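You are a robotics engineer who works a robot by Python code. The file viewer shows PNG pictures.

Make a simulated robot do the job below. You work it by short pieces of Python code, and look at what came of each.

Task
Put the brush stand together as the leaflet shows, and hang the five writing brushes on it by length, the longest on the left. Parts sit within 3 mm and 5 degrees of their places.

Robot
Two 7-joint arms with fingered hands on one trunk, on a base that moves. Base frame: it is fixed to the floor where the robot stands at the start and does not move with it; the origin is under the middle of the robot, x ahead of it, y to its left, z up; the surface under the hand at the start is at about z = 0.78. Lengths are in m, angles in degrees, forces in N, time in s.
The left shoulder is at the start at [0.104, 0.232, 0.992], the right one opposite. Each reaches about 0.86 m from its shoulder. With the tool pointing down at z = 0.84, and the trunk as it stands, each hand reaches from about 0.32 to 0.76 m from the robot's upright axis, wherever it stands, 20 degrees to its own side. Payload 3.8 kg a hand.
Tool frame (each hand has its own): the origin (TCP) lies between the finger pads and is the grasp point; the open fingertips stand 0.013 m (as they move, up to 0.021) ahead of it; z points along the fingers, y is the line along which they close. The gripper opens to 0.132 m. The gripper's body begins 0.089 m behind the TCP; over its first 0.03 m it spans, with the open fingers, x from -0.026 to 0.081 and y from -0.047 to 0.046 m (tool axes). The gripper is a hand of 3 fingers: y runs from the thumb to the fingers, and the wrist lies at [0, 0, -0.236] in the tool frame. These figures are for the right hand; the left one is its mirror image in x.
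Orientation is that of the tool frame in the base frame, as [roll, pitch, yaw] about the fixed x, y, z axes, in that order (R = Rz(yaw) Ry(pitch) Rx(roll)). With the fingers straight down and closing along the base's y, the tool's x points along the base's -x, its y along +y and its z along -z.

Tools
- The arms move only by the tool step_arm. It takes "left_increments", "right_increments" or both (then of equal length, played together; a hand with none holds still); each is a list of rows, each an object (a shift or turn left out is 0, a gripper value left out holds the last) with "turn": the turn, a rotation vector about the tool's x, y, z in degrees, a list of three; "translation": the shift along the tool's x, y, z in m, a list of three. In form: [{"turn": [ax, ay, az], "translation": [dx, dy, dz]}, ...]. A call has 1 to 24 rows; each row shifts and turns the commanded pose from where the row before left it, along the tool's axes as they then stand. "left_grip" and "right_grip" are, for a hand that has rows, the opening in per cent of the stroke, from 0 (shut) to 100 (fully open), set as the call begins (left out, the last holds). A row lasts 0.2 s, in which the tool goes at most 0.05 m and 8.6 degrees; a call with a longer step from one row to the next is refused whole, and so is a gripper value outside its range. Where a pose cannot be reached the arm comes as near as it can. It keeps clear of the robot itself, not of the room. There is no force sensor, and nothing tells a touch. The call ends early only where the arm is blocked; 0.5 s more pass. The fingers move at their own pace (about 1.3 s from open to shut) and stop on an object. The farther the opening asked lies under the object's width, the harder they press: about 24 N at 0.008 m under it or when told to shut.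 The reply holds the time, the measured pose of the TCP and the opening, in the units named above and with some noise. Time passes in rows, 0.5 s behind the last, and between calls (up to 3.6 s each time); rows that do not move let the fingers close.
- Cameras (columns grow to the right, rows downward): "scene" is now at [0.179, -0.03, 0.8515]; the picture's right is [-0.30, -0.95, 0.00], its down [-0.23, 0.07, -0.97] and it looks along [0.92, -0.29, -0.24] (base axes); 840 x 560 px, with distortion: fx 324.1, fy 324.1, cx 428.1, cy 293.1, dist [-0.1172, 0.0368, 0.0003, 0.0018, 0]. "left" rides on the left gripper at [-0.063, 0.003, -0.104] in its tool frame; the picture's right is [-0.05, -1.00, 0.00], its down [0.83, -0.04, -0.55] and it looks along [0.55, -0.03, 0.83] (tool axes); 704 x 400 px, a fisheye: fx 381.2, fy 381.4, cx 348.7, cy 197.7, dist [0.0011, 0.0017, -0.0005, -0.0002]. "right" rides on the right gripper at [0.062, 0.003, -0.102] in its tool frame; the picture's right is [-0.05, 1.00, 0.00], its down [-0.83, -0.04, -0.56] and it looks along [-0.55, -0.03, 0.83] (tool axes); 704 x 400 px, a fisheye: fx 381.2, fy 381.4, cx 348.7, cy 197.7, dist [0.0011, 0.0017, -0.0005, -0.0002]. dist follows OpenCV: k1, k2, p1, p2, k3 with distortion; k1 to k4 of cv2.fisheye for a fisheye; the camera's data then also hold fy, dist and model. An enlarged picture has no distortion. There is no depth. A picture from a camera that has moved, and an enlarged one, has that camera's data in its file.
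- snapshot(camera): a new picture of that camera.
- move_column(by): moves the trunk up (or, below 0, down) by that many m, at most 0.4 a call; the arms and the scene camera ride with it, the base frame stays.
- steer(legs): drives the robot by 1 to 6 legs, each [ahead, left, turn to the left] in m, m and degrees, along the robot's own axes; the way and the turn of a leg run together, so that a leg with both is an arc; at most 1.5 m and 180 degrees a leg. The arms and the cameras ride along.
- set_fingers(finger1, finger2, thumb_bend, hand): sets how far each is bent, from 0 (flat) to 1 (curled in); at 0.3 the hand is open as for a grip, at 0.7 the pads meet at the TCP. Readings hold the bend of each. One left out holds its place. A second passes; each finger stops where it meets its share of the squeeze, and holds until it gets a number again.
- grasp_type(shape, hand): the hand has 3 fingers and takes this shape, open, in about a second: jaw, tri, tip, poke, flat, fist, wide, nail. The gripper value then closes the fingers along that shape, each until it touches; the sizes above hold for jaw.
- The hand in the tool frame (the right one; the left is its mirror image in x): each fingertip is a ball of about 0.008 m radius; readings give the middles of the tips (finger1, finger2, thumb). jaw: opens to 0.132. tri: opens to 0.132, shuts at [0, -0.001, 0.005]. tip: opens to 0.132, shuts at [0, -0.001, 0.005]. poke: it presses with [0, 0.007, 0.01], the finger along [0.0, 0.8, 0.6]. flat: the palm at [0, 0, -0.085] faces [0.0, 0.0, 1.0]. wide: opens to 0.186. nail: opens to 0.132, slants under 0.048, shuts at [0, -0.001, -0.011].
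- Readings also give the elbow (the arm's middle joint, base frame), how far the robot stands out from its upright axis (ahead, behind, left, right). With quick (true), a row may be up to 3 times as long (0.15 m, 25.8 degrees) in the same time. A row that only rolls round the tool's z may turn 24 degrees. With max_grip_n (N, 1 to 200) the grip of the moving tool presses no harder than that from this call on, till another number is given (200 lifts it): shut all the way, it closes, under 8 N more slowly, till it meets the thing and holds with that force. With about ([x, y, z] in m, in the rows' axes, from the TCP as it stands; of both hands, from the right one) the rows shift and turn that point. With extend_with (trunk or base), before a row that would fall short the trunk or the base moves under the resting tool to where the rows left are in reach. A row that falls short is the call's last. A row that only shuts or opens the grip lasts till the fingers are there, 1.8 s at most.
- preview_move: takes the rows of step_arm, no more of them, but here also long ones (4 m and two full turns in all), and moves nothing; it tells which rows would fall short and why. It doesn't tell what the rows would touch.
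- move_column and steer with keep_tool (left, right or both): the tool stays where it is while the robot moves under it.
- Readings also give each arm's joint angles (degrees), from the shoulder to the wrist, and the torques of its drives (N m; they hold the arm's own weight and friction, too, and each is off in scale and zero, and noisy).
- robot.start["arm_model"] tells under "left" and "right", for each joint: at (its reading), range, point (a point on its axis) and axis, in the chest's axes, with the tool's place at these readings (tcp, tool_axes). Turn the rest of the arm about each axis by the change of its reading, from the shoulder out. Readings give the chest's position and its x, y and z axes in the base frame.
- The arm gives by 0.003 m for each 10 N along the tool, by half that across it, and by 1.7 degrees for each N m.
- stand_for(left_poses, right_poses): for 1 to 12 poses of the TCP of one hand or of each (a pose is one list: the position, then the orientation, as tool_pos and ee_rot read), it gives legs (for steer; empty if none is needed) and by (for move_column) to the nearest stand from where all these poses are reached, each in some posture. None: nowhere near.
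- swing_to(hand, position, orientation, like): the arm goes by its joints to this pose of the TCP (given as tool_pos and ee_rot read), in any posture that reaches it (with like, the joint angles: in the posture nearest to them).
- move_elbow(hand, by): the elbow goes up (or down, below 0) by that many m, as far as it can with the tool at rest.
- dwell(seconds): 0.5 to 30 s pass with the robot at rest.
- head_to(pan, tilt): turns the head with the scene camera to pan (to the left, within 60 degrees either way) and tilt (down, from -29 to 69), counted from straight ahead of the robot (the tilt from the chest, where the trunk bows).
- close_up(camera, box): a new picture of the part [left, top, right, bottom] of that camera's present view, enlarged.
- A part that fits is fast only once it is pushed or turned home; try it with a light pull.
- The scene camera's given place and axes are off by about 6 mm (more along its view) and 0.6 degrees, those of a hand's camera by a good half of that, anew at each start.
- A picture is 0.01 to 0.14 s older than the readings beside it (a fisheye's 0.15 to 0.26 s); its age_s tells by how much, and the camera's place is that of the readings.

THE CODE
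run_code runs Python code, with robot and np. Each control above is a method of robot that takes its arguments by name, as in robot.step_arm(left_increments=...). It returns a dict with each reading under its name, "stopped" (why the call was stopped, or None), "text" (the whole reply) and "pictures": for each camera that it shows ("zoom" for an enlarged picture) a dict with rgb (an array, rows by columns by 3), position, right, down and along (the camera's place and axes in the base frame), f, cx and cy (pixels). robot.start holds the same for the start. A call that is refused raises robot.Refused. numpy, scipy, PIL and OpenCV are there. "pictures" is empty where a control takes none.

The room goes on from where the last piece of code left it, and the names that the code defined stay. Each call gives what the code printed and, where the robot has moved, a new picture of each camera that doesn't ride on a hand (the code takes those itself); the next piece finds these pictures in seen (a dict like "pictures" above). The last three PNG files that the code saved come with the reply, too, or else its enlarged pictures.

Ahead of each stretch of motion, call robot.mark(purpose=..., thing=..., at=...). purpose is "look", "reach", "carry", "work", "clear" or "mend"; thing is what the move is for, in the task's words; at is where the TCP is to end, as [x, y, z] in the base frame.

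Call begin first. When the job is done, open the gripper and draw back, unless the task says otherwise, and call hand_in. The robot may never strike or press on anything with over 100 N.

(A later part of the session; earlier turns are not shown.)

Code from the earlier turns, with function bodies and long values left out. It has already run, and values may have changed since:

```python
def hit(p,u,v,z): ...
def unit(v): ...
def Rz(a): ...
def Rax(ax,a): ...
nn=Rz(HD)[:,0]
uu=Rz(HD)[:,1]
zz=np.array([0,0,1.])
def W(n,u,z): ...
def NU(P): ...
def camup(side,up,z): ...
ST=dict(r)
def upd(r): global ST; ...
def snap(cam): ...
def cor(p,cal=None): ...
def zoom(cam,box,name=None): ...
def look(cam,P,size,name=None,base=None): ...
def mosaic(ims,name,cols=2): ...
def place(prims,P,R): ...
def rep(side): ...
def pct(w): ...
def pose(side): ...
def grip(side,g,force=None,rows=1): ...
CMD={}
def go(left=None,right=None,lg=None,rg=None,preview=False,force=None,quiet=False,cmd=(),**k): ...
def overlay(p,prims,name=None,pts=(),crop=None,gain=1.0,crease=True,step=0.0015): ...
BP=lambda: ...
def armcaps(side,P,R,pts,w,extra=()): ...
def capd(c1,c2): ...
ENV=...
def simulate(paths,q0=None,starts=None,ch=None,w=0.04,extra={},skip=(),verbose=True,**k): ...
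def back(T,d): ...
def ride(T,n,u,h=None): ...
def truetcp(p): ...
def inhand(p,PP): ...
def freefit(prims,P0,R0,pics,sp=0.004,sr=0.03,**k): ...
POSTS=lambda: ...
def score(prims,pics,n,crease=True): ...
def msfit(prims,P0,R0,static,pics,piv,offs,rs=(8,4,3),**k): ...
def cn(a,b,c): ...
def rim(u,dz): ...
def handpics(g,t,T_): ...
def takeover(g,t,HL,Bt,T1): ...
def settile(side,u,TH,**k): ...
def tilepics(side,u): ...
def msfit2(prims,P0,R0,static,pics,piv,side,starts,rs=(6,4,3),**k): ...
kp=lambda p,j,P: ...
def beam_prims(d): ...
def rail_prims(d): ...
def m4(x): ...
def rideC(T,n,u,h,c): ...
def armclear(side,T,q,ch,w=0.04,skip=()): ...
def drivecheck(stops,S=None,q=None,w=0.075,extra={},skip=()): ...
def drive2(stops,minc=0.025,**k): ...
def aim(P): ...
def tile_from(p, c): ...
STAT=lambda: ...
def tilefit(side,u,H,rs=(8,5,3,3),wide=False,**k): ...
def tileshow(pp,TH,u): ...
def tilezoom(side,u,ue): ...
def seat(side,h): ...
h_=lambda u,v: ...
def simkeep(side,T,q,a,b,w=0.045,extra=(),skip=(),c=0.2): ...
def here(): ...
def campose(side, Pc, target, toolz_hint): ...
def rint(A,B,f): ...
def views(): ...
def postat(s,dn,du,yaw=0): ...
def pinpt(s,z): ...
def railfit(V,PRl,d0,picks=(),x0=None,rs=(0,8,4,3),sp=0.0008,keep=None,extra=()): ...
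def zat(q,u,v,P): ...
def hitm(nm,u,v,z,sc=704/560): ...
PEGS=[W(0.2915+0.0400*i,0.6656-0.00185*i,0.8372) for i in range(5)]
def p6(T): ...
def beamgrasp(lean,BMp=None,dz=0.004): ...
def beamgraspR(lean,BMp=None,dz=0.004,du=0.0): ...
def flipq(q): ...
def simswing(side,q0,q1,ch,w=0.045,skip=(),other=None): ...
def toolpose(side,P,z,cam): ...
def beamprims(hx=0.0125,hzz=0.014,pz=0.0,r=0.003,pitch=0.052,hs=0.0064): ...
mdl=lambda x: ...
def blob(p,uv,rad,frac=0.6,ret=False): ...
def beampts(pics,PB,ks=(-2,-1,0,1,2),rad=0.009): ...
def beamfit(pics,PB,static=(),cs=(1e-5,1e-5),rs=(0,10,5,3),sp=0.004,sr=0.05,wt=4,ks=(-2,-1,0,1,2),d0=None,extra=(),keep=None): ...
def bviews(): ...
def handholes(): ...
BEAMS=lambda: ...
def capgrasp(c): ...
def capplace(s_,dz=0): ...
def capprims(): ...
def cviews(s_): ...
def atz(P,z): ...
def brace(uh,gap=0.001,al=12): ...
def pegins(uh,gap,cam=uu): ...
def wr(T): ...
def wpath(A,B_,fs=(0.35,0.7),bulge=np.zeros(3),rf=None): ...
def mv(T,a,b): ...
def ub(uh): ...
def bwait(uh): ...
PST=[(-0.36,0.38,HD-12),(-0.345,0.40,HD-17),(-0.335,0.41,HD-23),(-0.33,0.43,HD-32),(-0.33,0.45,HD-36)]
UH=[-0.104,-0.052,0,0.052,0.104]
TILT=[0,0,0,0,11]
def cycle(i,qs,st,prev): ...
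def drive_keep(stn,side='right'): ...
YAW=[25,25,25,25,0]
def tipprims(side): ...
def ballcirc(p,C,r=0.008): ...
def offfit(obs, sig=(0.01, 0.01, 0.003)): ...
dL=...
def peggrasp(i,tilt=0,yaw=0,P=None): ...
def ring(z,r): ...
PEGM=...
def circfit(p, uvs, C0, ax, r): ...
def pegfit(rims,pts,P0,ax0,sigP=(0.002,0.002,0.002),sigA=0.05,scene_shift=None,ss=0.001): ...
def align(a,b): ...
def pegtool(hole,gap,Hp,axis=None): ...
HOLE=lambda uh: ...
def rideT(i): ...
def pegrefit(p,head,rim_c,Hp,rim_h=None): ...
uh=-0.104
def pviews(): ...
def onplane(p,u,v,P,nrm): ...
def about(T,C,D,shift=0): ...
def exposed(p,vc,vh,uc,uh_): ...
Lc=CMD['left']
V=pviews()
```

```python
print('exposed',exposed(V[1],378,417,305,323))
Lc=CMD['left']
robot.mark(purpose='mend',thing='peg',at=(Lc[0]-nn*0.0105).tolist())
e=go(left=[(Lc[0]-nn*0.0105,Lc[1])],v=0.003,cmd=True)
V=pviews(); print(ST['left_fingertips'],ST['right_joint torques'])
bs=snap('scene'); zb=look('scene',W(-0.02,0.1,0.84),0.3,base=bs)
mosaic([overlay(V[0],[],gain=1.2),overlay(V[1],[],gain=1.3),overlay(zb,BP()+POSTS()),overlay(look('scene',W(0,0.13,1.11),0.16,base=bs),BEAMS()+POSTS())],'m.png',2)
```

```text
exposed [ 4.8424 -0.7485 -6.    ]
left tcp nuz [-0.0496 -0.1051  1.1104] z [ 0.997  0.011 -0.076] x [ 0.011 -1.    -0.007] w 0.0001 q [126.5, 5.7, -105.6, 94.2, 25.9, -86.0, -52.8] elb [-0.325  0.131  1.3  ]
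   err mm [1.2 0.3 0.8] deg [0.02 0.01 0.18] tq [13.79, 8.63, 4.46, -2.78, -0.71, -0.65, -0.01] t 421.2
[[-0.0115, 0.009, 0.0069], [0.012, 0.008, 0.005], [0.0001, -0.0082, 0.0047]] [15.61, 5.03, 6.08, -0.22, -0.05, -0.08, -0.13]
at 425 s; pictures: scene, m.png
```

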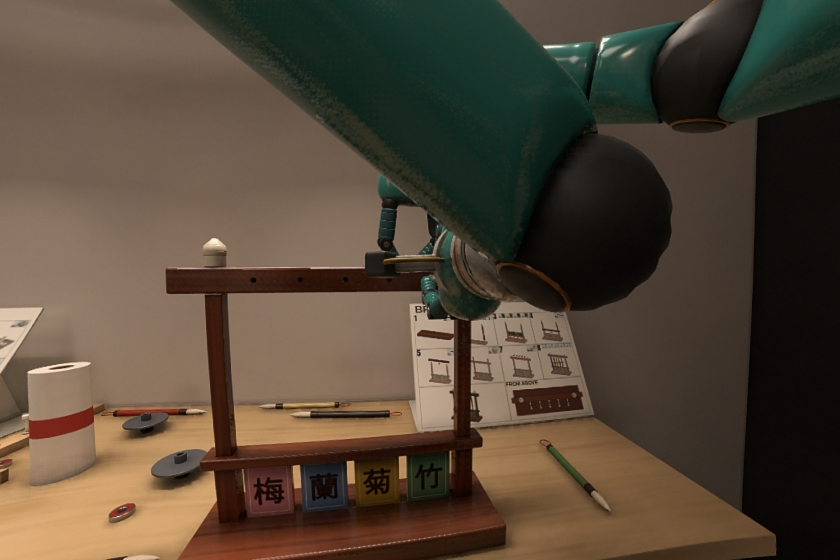

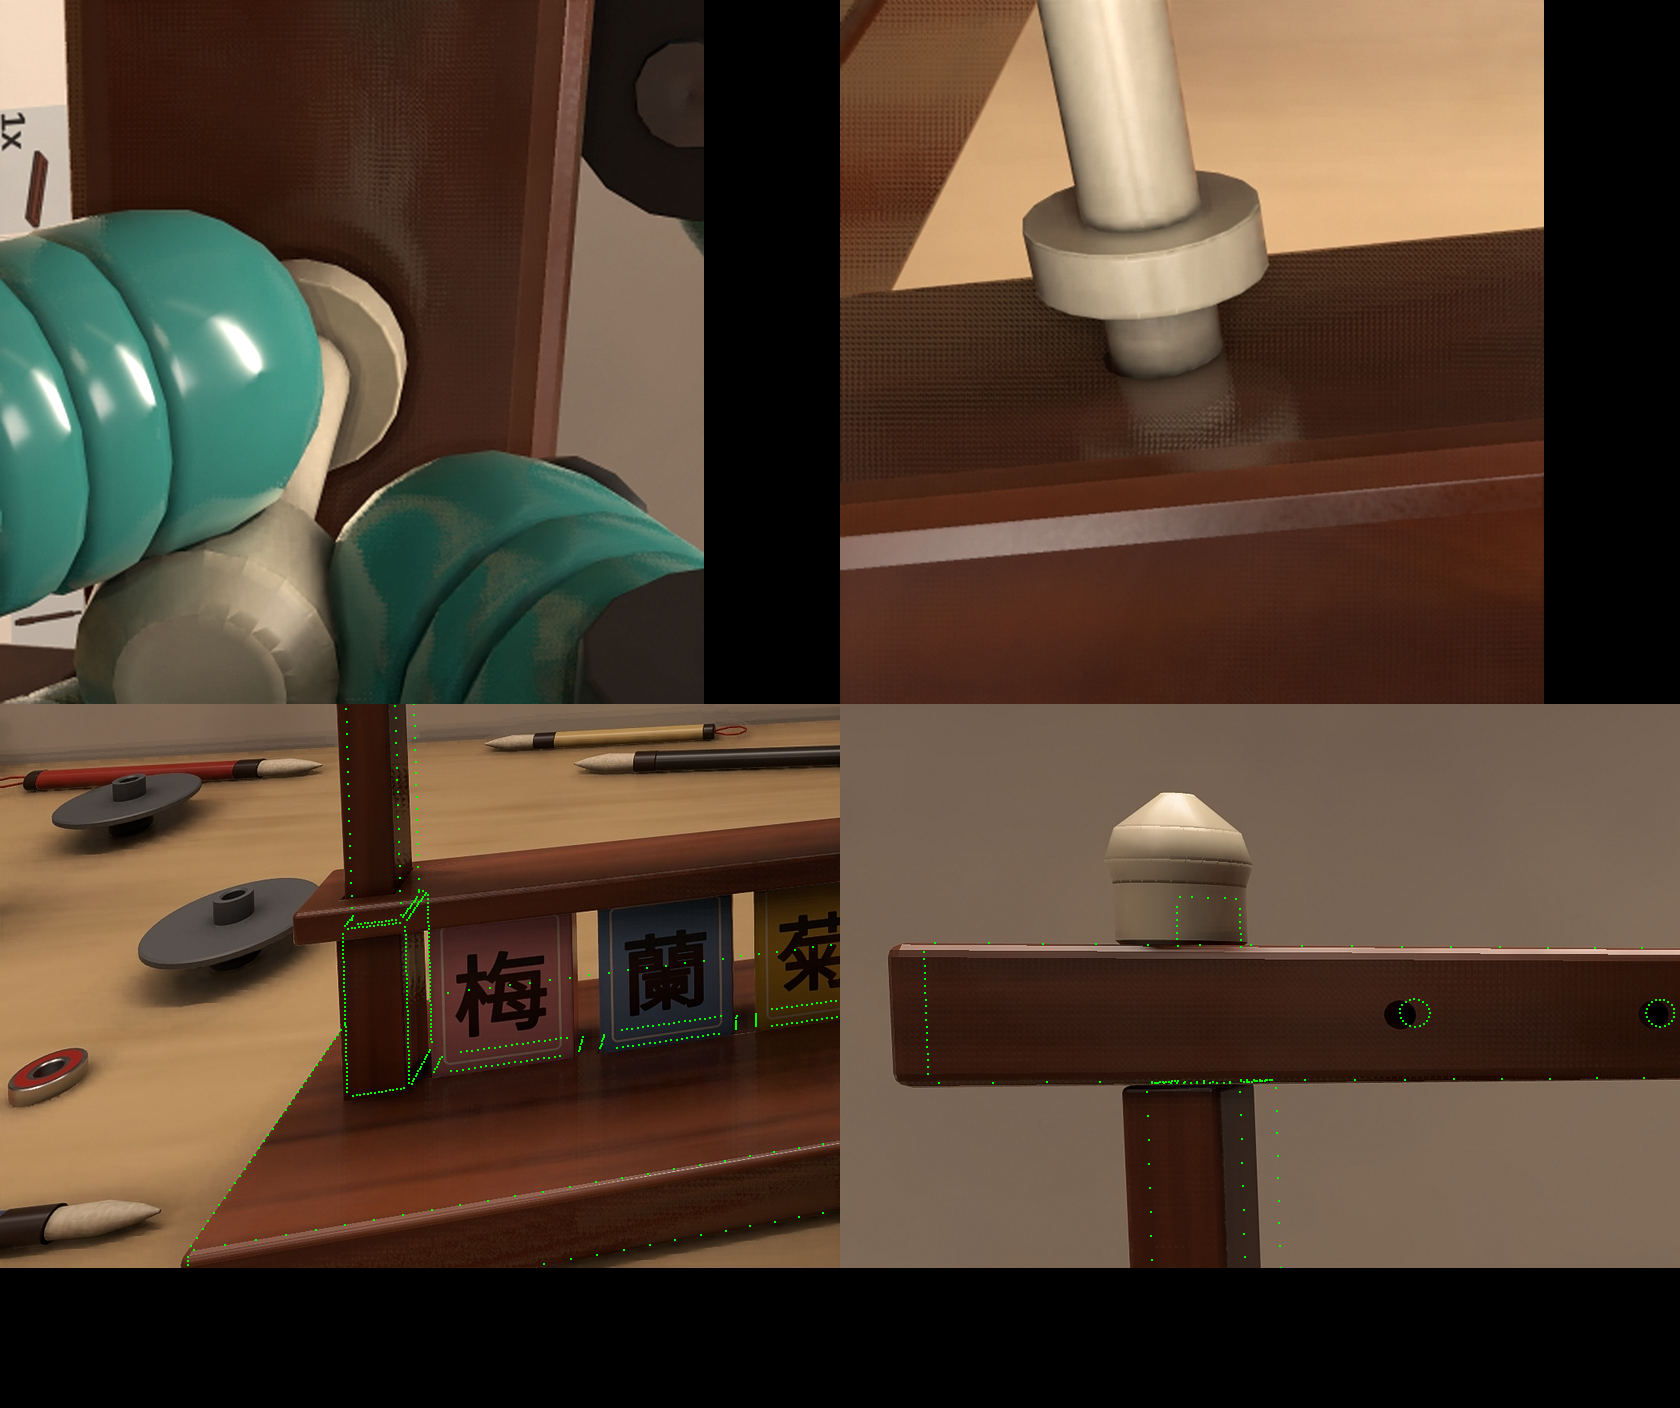

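```python
Rr=pose('right'); Tn=(Rr[0]-uu*0.021+nn*0.001,Rr[1])
cs=armcaps('right',*Tn,None,0.0); print(capd(cs,[('capR',)+ENV['capR']]),NU(Tn[0]))
grip('left',pct(0.018))
e=go(right=[(Rr[0]+nn*0.003-uu*0.004,Rr[1]),(Rr[0]+nn*0.003-uu*0.017,Rr[1]),Tn],v=0.008)
def pviews(): 
    return [zoom('left',[285,80,395,190]),look('right',W(-0.02,uh,1.105),0.034)]
V=pviews(); print(ST['right_joint torques'])
mosaic([overlay(V[0],[],gain=1.2),overlay(V[1],[],gain=1.3),overlay(snap('right'),BEAMS()),overlay(look('scene',W(0,0.13,1.11),0.16),BEAMS()+POSTS())],'m.png',2)
```

```text
(np.float64(0.004978281955095273), 'thb', 'capR') [ 0.0334 -0.1077  1.1151]
left width 0.0196 [[-0.0117, 0.0188, 0.0052], [0.0122, 0.0176, 0.0045], [0.0002, -0.0184, 0.004]] [0.64, 0.64, 0.64]
right tcp nuz [ 0.0338 -0.1095  1.1153] z [ 0.207 -0.004 -0.978] x [-0.978  0.003 -0.207] w 0.0002 q [105.4, 55.5, -72.0, 71.5, 91.7, -94.8, -37.1] elb [-0.205 -0.328  1.278]
   err mm [ 0.5 -1.8  0.1] deg [-0.03 -0.01 -0.08] tq [15.72, 4.54, 6.35, -0.74, -0.13, 0.0, -0.12] t 430.8
[15.72, 4.54, 6.35, -0.74, -0.13, 0.0, -0.12]
at 435 s; pictures: scene, m.png
```

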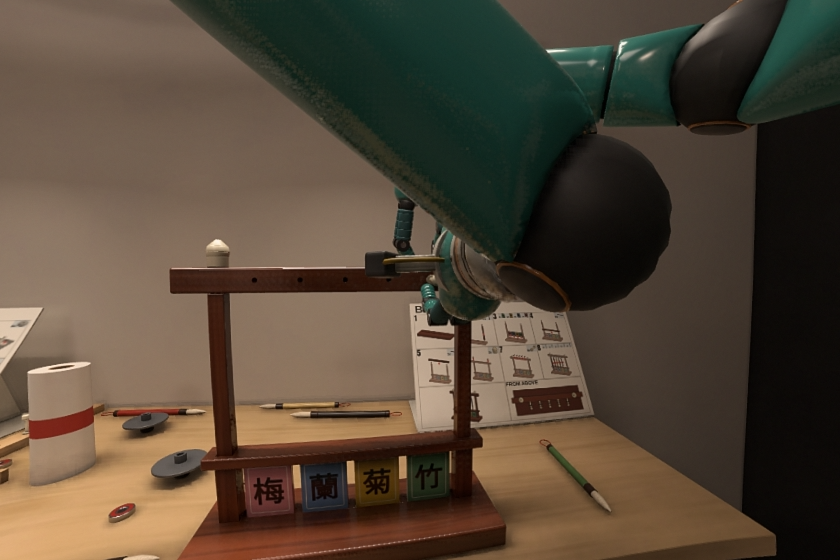

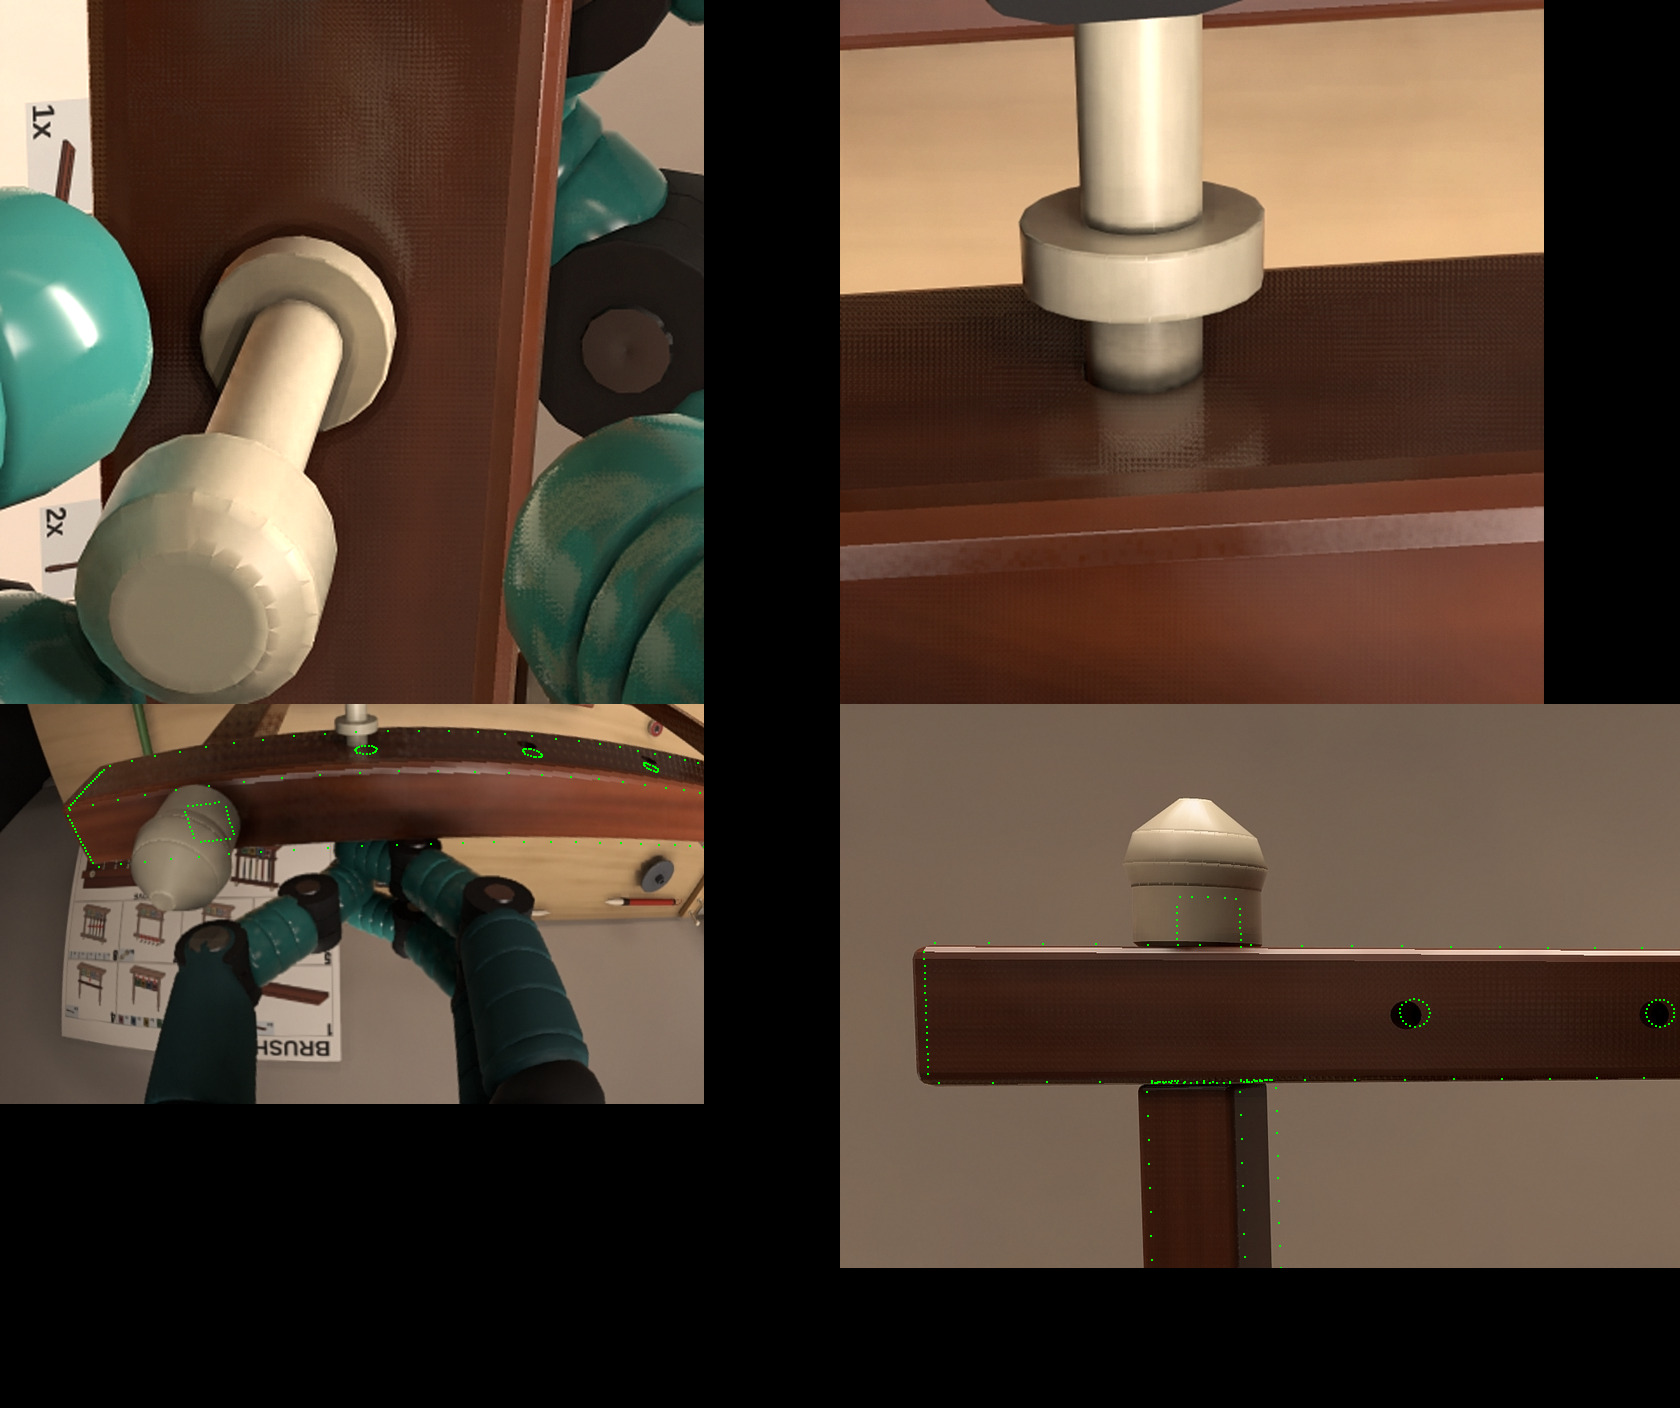

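```python
FACE=-0.0111
hd=onplane(V[0],189,617,W(FACE-0.0438,0,0),nn); cl=onplane(V[0],298,337,W(FACE-0.0077,0,0),nn)
print(NU(hd),NU(cl),np.degrees((NU(cl)-NU(hd))[1:]/0.0361))
print('scale check',np.linalg.norm(onplane(V[0],201,337,cl,nn)-onplane(V[0],395,335,cl,nn)))
L=pose('left'); th=np.array(ST['left_fingertips'][2])+[0.0,-0.001,0]
def thumb_at(C): return (C-L[1]@th,L[1])
T0=thumb_at(hd-nn*0.0115); print(NU(L[0]),NU(T0[0]))
path=[(L[0]-nn*0.016,L[1]),(T0[0]-nn*0.002,L[1]),T0]
e=go(left=path,v=0.008,rad=0.15)
Za=zoom('left',[300,100,440,240])
mosaic([overlay(Za,[],gain=1.2,pts=[hd]),overlay(look('right',W(-0.02,uh,1.105),0.034),[],gain=1.3)],'m.png',2)
```

```text
[-0.0549 -0.1042  1.1058] [-0.0188 -0.1046  1.1071] [-0.6974  2.0884]
scale check 0.012103329530250317
[-0.0492 -0.105   1.1101] [-0.0719 -0.1039  1.0868]
left tcp nuz [-0.0731 -0.1049  1.0855] z [ 0.997  0.01  -0.076] x [ 0.009 -1.    -0.006] w 0.0194 q [124.9, 4.0, -106.5, 97.6, 24.8, -90.7, -50.1] elb [-0.321  0.128  1.288]
   err mm [-1.2 -1.  -1.3] deg [-0.1  -0.01 -0.09] tq [12.81, 7.4, 4.43, -2.45, -0.75, -0.52, -0.07] t 439.0
at 441 s; pictures: scene, m.png
```

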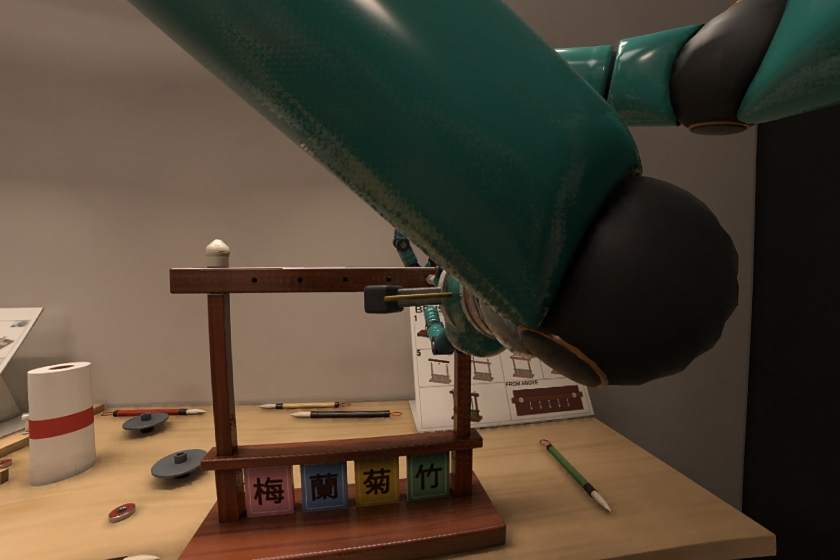

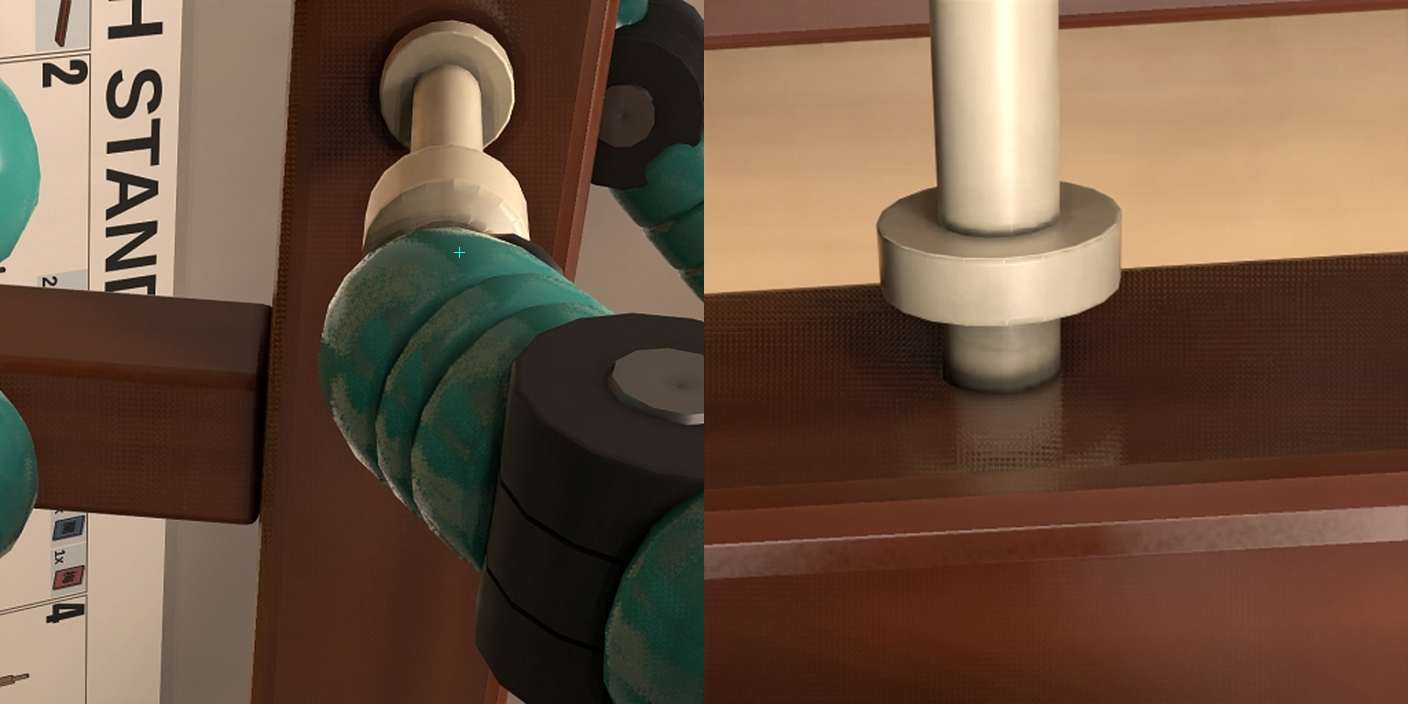

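```python
robot.mark(purpose='work',thing='peg',at=(CMD['left'][0]+nn*0.011).tolist())
L=pose('left')
e=go(left=[(L[0]+nn*0.004+zz*0.0008+uu*0.0006,L[1]),(L[0]+nn*0.0105+zz*0.0012+uu*0.0006,L[1])],v=0.003)
print(ST['right_joint torques'],ST['left_fingertips'])
Za=zoom('left',[300,100,440,240])
mosaic([overlay(Za,[],gain=1.2),overlay(look('right',W(-0.02,uh,1.105),0.034),[],gain=1.3)],'m.png',2)
```

```text
left tcp nuz [-0.0645 -0.1033  1.0876] z [ 0.997  0.008 -0.072] x [ 0.008 -1.    -0.008] w 0.0187 q [124.7, 4.2, -106.8, 96.3, 24.2, -89.2, -50.6] elb [-0.321  0.128  1.288]
   err mm [-2.   1.   0.9] deg [ 0.1  -0.2  -0.09] tq [12.77, 9.72, 3.48, -4.01, -0.6, -0.67, -0.01] t 443.4
[15.42, 3.3, 5.8, 0.39, 0.75, -0.85, -0.17] [[-0.0122, 0.0162, 0.005], [0.0128, 0.0172, 0.0042], [0.0003, -0.0159, 0.0033]]
at 446 s; pictures: scene, m.png
```

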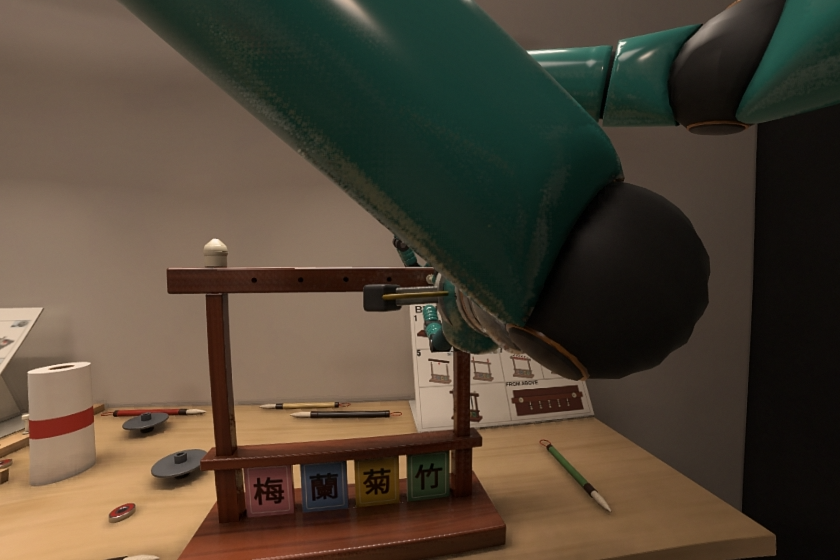

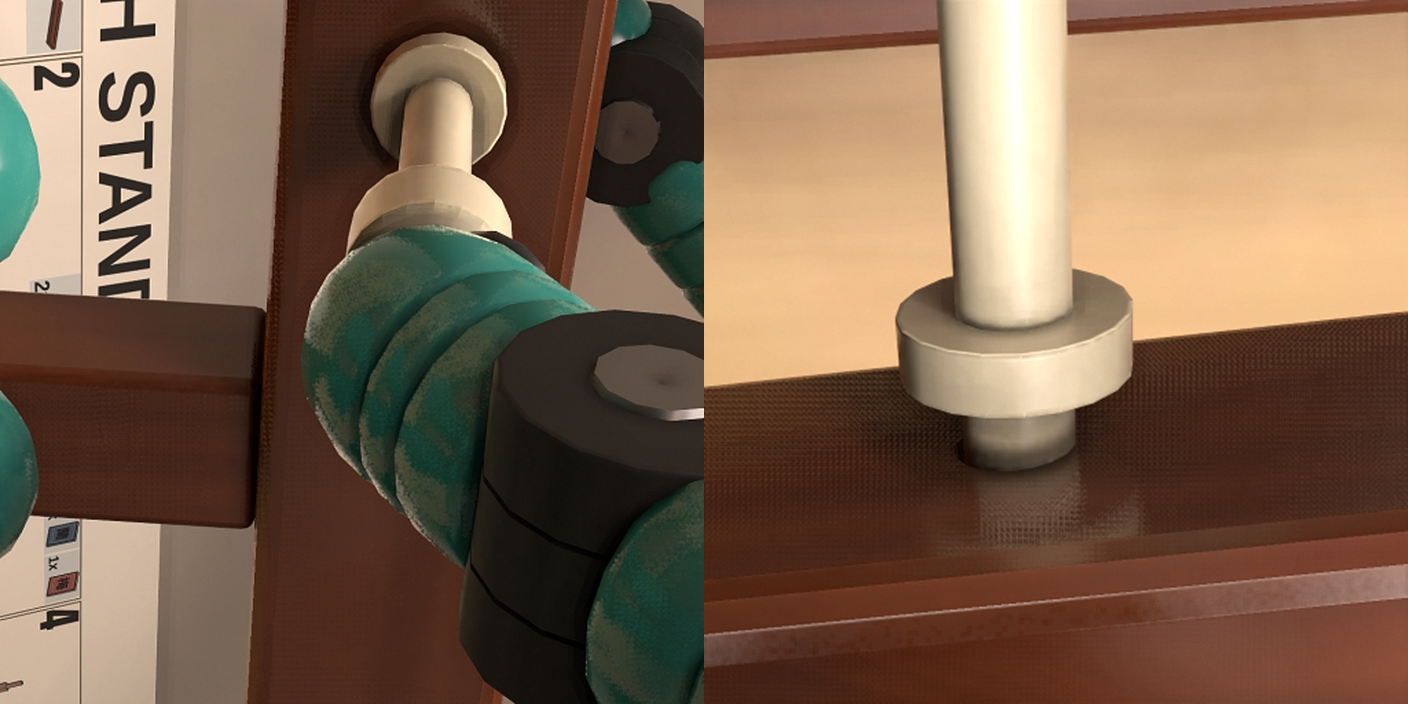

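```python
print(NU(pose('right')[0]))
AXT=unit(np.array([0,-0.076,1.0])); HT=np.array([0.0013,0.0023,-0.0015])
def peggrasp(i,tilt=0,yaw=0,P=None):
    R0=Rz(yaw)@camup('left',-nn,-zz); R=Rax(uu,-tilt)@align(R0@AXT,-zz)@R0; P=PEGS[i] if P is None else P
    return (P-zz*0.0058-R@(HT+AXT*0.0058),R)
def rideT(i):
    G=peggrasp(i,0,YAW[0]); return (G[0]+zz*0.21-nn*0.10-uu*0.06,G[1])
def brace(uh,gap=0.001,al=12):
    R=Rax(uu,-al)@camup('right',-nn,-zz); return (W(0.0335+gap,uh-0.020,1.115),R)
def bwait(uh): T=brace(uh,0.018); return (T[0]+zz*0.005,T[1])
def pegenv(uh): ENV['peg%d'%round(uh*1e3)]=(W(-0.015,uh,1.105),W(-0.05,uh,1.105),0.0065)
def leave(i,first):
    Ln=mv(rideT(i+1),PST[i+1],here()); o=first[-1]; Rr=pose('right')
    pl=wpath(o,Ln,rf=(0.35,0.8)); pr=[(Rr[0]+nn*0.016,Rr[1]),bwait(UH[i+1])]
    s=simulate({'left':pl,'right':pr},starts={'left':o},w={'left':0.022,'right':0.0},skip=('tbeam','capR'))
    if s['err']>0.001 or s['env'][0]<0.012 or s['self'][0]<0.02: raise RuntimeError('check')
    go(left=pl,right=pr,lg=pct(0.022))
pegenv(-0.104)
Lc=CMD['left']; o=(Lc[0]-nn*0.035,Lc[1])
robot.mark(purpose='clear',thing='peg',at=o[0].tolist())
e=go(left=[(Lc[0]-nn*0.012,Lc[1])],cmd=True,v=0.003)
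e=go(left=[o],cmd=True,v=0.02)
Zq=look('right',W(-0.02,uh,1.105),0.034)
robot.mark(purpose='reach',thing='second peg',at=peggrasp(1,0,25)[0].tolist())
leave(0,[o])
mosaic([overlay(Zq,[],gain=1.3),overlay(look('scene',W(-0.02,-0.104,1.105),0.1),[],gain=1.4)],'m.png',2)
```

```text
[ 0.036  -0.1085  1.1158]
left tcp nuz [-0.0755 -0.1051  1.0875] z [ 0.997  0.009 -0.075] x [ 0.009 -1.    -0.006] w 0.0191 q [124.9, 4.3, -106.3, 98.0, 24.7, -90.9, -50.2] elb [-0.32   0.127  1.289]
   err mm [-0.9 -0.8  0.9] deg [ 0.01 -0.04 -0.01] tq [13.39, 7.05, 4.55, -2.28, -0.64, -0.68, -0.05] t 449.5
left tcp nuz [-0.0977 -0.1039  1.0888] z [ 0.997  0.01  -0.075] x [ 0.009 -1.    -0.007] w 0.0197 q [125.8, 3.9, -105.8, 102.0, 26.0, -94.5, -48.4] elb [-0.327  0.121  1.296]
   err mm [-0.1  0.4  2.1] deg [ 0.06 -0.03  0.01] tq [13.2, 7.55, 4.52, -1.98, -0.69, -0.72, -0.06] t 451.4
n 23 ikerr 0.0 env (np.float64(0.012), 'right', 'thb', 'postR', 0) self (np.float64(0.081), 'thb', 'cam', 0) margin {'left': (12, 6), 'right': (20, 6)} {'left': ([100.0, 83.0, -84.0, 91.0, 107.0, -85.0, -19.0], [-0.52, 0.5, 1.28]), 'right': ([110.0, 48.0, -77.0, 60.0, 94.0, -93.0, -40.0], [-0.2, -0.28, 1.29])}
left tcp nuz [-0.2092  0.4389  1.0423] z [ 0.063 -0.046 -0.997] x [ 0.57   0.821 -0.002] w 0.0231 q [90.9, 82.3, -71.8, 91.6, 103.4, -88.6, -18.2] elb [-0.516  0.509  1.256]
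   err mm [-0.7 -0.6 -3.3] deg [-0.18 -0.05 -0.1 ] tq [13.07, 4.72, 6.29, -0.8, -0.02, 0.04, 0.05] t 459.1
right tcp nuz [ 0.0518 -0.0706  1.1214] z [ 0.209  0.001 -0.978] x [-0.978  0.003 -0.209] w 0.0002 q [107.0, 47.3, -72.0, 60.6, 90.3, -94.9, -39.8] elb [-0.2   -0.281  1.279]
   err mm [0.3 1.4 1.4] deg [ 0.11 -0.04 -0.17] tq [17.17, 4.75, 5.84, -0.64, -0.17, 0.05, -0.08] t 459.1
at 461 s; pictures: scene, m.png
```

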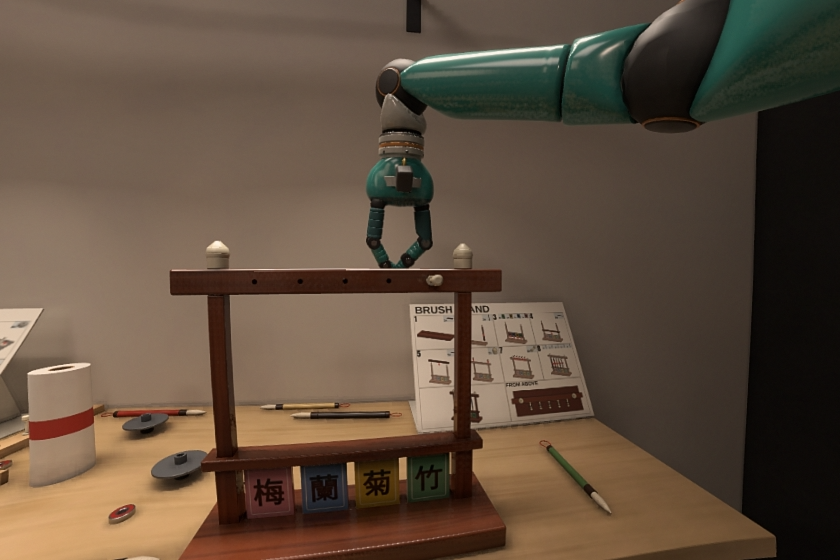

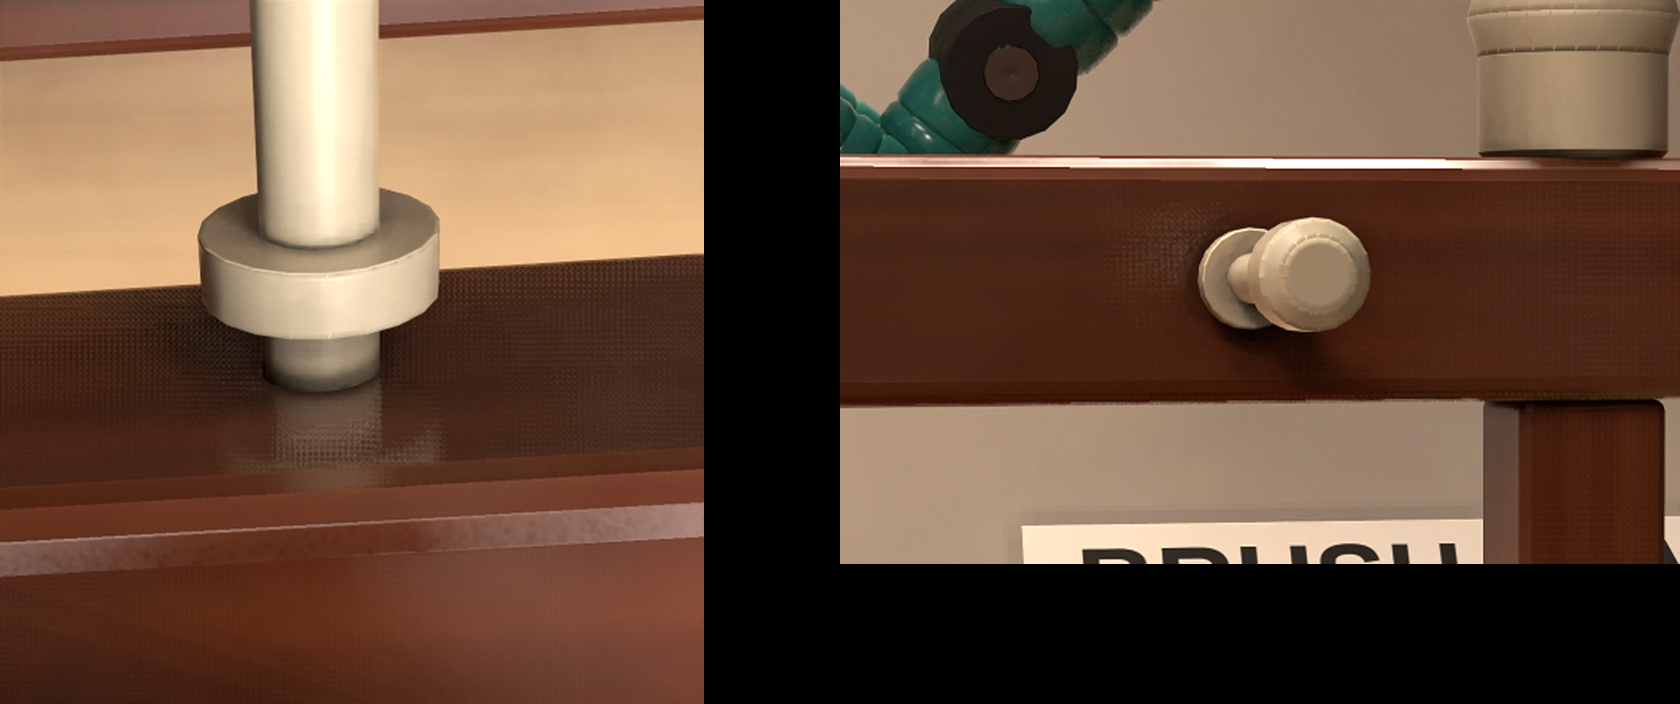

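```python
import inspect
import linecache
def topeg(i):
    G=peggrasp(i,TILT[i],YAW[i],PEGS[i]+dL)
    robot.mark(purpose='reach',thing='peg',at=G[0].tolist())
    drive_keep(PST[i])
    upd(robot.head_to(pan=25.0,tilt=15.0))
    L0=pose('left')
    path=[(G[0]+zz*0.12-nn*0.03-uu*0.01,rint(L0[1],G[1],0.9)),back(G,0.06),back(G,0.03)]
    a=simulate({'left':path+[G]},w={'left':0.022,'right':0},skip=('pegs','pegs2','holder','tbeam','capR','capL'))
    if a['env'][0]<0.012 or a['err']>0.001: raise RuntimeError('check')
    go(left=path,lg=pct(0.022))
    Zh=look('left',PEGS[i]+dL-zz*0.015,0.06); Zs=look('scene',PEGS[i]+zz*0.005,0.13)
    mosaic([overlay(Zh,place(PEGM,PEGS[i]+dL,np.eye(3))),overlay(Zs,place(PEGM,PEGS[i],np.eye(3)),gain=1.2)],'m.png',2)
    return Zh,Zs
Zh,Zs=topeg(1)
```

```text
keep 0.0001 (np.float64(0.017), 'f1tip', 'tbeam', np.float64(0.0)) [ 98.  80. -68.  90. 101. -91. -73.] [-0.28 -0.13  1.28]
riding arm (np.float64(0.064), 'peg', 'roll', np.float64(0.82))
base [-0.3489  0.4026] -27.6
kept to mm [-0.1  3.3 -0.8] t 472.7
right tcp nuz [ 0.0517 -0.0674  1.1206] z [ 0.208  0.002 -0.978] x [-0.978 -0.003 -0.208] w 0.0002 q [95.4, 80.3, -64.1, 90.6, 100.2, -92.2, -72.8] elb [-0.281 -0.131  1.27 ]
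left tcp nuz [0.2244 0.6116 1.0431] z [ 0.032 -0.069 -0.997] x [ 0.905  0.426 -0.001] w 0.0231 q [91.0, 82.2, -71.9, 91.5, 103.3, -88.6, -18.2] elb [-0.01   0.825  1.257]
n 8 ikerr 0.0 env (np.float64(0.026), 'left', 'thc', 'leafBe', 7) self (np.float64(0.349), 'upper', 'upper', 0) margin {'left': (28, 6)} {'left': ([75.0, 60.0, -77.0, 48.0, 100.0, -72.0, -46.0], [0.05, 0.75, 1.15])}
left tcp nuz [0.3318 0.6672 0.8647] z [ 0.03  -0.071 -0.997] x [ 0.905  0.425 -0.003] w 0.0231 q [77.2, 62.7, -76.0, 51.1, 99.8, -74.3, -45.2] elb [0.046 0.759 1.164]
   err mm [-1.3 -0.9 -0.4] deg [-0.16  0.1   0.16] tq [15.58, 8.43, 4.56, -0.42, 0.0, 0.13, 0.05] t 479.0
at 482 s; pictures: scene, m.png
```

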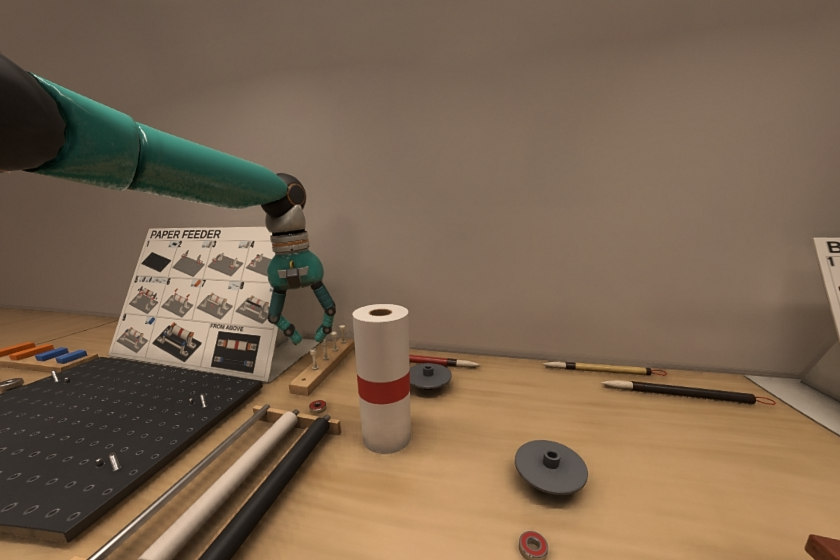

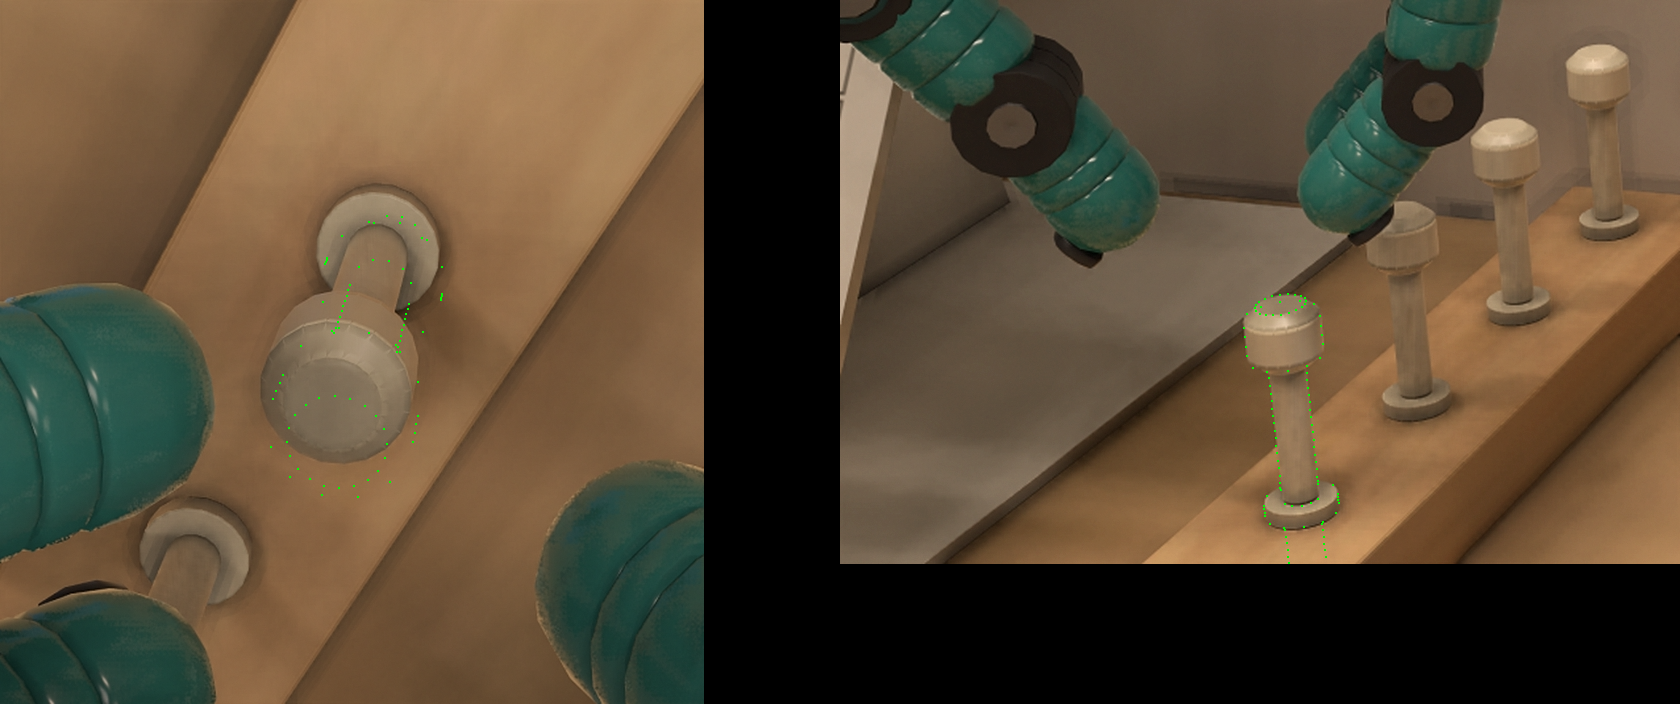

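```python
Zh2=look('left',PEGS[3]+dL-zz*0.01,0.085)
d1=offfit([(Zh,335,403,PEGS[1]),(Zh,378,243,PEGS[1]-zz*0.0362),(Zh,194,548,PEGS[2]-zz*0.0362)])
mosaic([overlay(Zh,place(PEGM,PEGS[1]+d1,np.eye(3))),overlay(Zh2,sum([place(PEGM,p_+d1,np.eye(3)) for p_ in PEGS[1:]],[]),gain=1.2)],'m.png',2)
```

```text
shift nuz mm [ 0.75 -1.4   0.68] res [-1.9 -6.8  1.1  4.   1.4  4.8]
at 484 s; pictures: m.png
```

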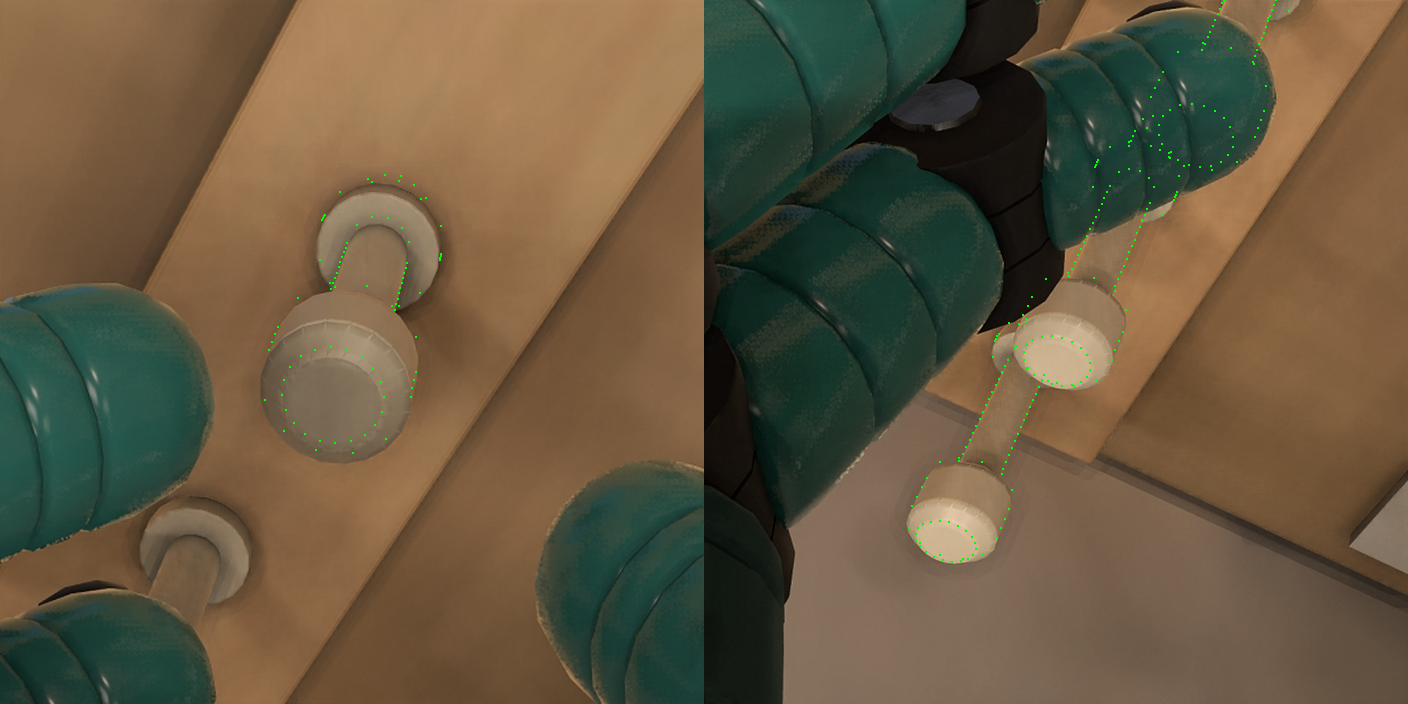

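```python
def graspeg(i,P):
    G=peggrasp(i,TILT[i],YAW[i],P)
    go(left=[back(G,0.014),G],v=0.012)
    Zg0=zoom('left',[265,95,415,245])
    grip('left',0,force=6)
    Zg=zoom('left',[265,95,415,245]); Zs=look('scene',PEGS[i]-zz*0.005,0.09)
    mosaic([overlay(Zg0,[],pts=[P]),overlay(Zg,[],pts=[P]),overlay(Zs,[],gain=1.2)],'m.png',3)
    return Zg
Ph=hit(cor(Zh),335,403,PEGS[1][2]+d1[2]); print(NU(Ph),NU(PEGS[1]+d1))
Zg=graspeg(1,Ph)
```

```text
[0.3327 0.6627 0.8379] [0.3323 0.6624 0.8379]
left tcp nuz [0.3334 0.665  0.8363] z [ 0.032 -0.071 -0.997] x [ 0.908  0.418 -0.001] w 0.0231 q [74.8, 60.4, -75.6, 49.1, 99.2, -71.9, -46.3] elb [0.047 0.752 1.143]
   err mm [2.8 0.8 0.1] deg [-0.12  0.   -0.29] tq [15.4, 8.0, 4.58, -0.79, -0.01, 0.12, 0.04] t 487.4
left width 0.0025 [[-0.0123, 0.0066, 0.005], [0.0127, 0.009, 0.0051], [0.0001, -0.0093, 0.0043]] [0.7, 0.7, 0.69]
at 492 s; pictures: scene
```

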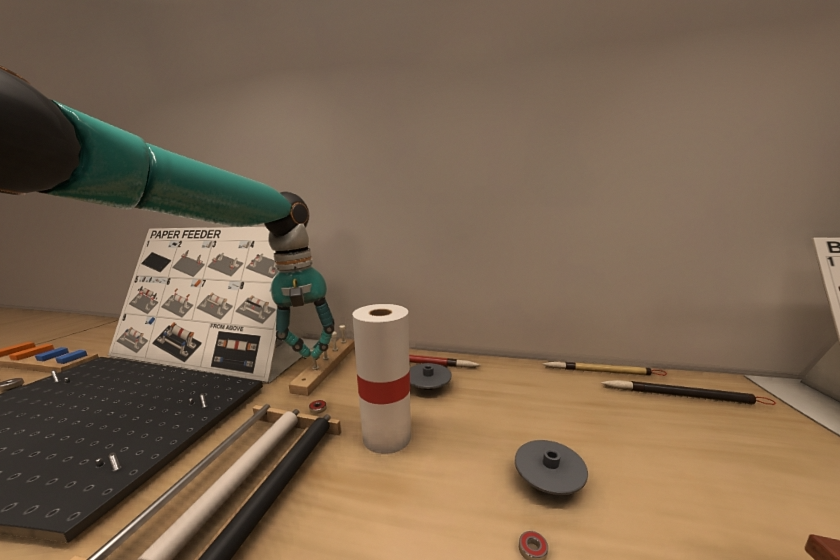

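View m.png

```text
The path m.png is not an absolute path, it should start with `/`. Maybe you meant /m.png?
```

```python
Zg=zoom('left',[265,75,415,225]); Zs=look('scene',PEGS[1]-zz*0.005,0.09)
mosaic([overlay(Zg,[],pts=[Ph]),overlay(Zs,[],gain=1.2)],'m.png',2); rep('left'); print(NU(CMD['left'][0]))
```

```text
left tcp nuz [0.3334 0.6651 0.8365] z [ 0.032 -0.071 -0.997] x [ 0.908  0.418 -0.001] w 0.0025 q [74.8, 60.4, -75.7, 49.1, 99.2, -71.9, -46.3] elb [0.044 0.754 1.144]
[0.3306 0.6642 0.8362]
at 496 s; pictures: m.png
```

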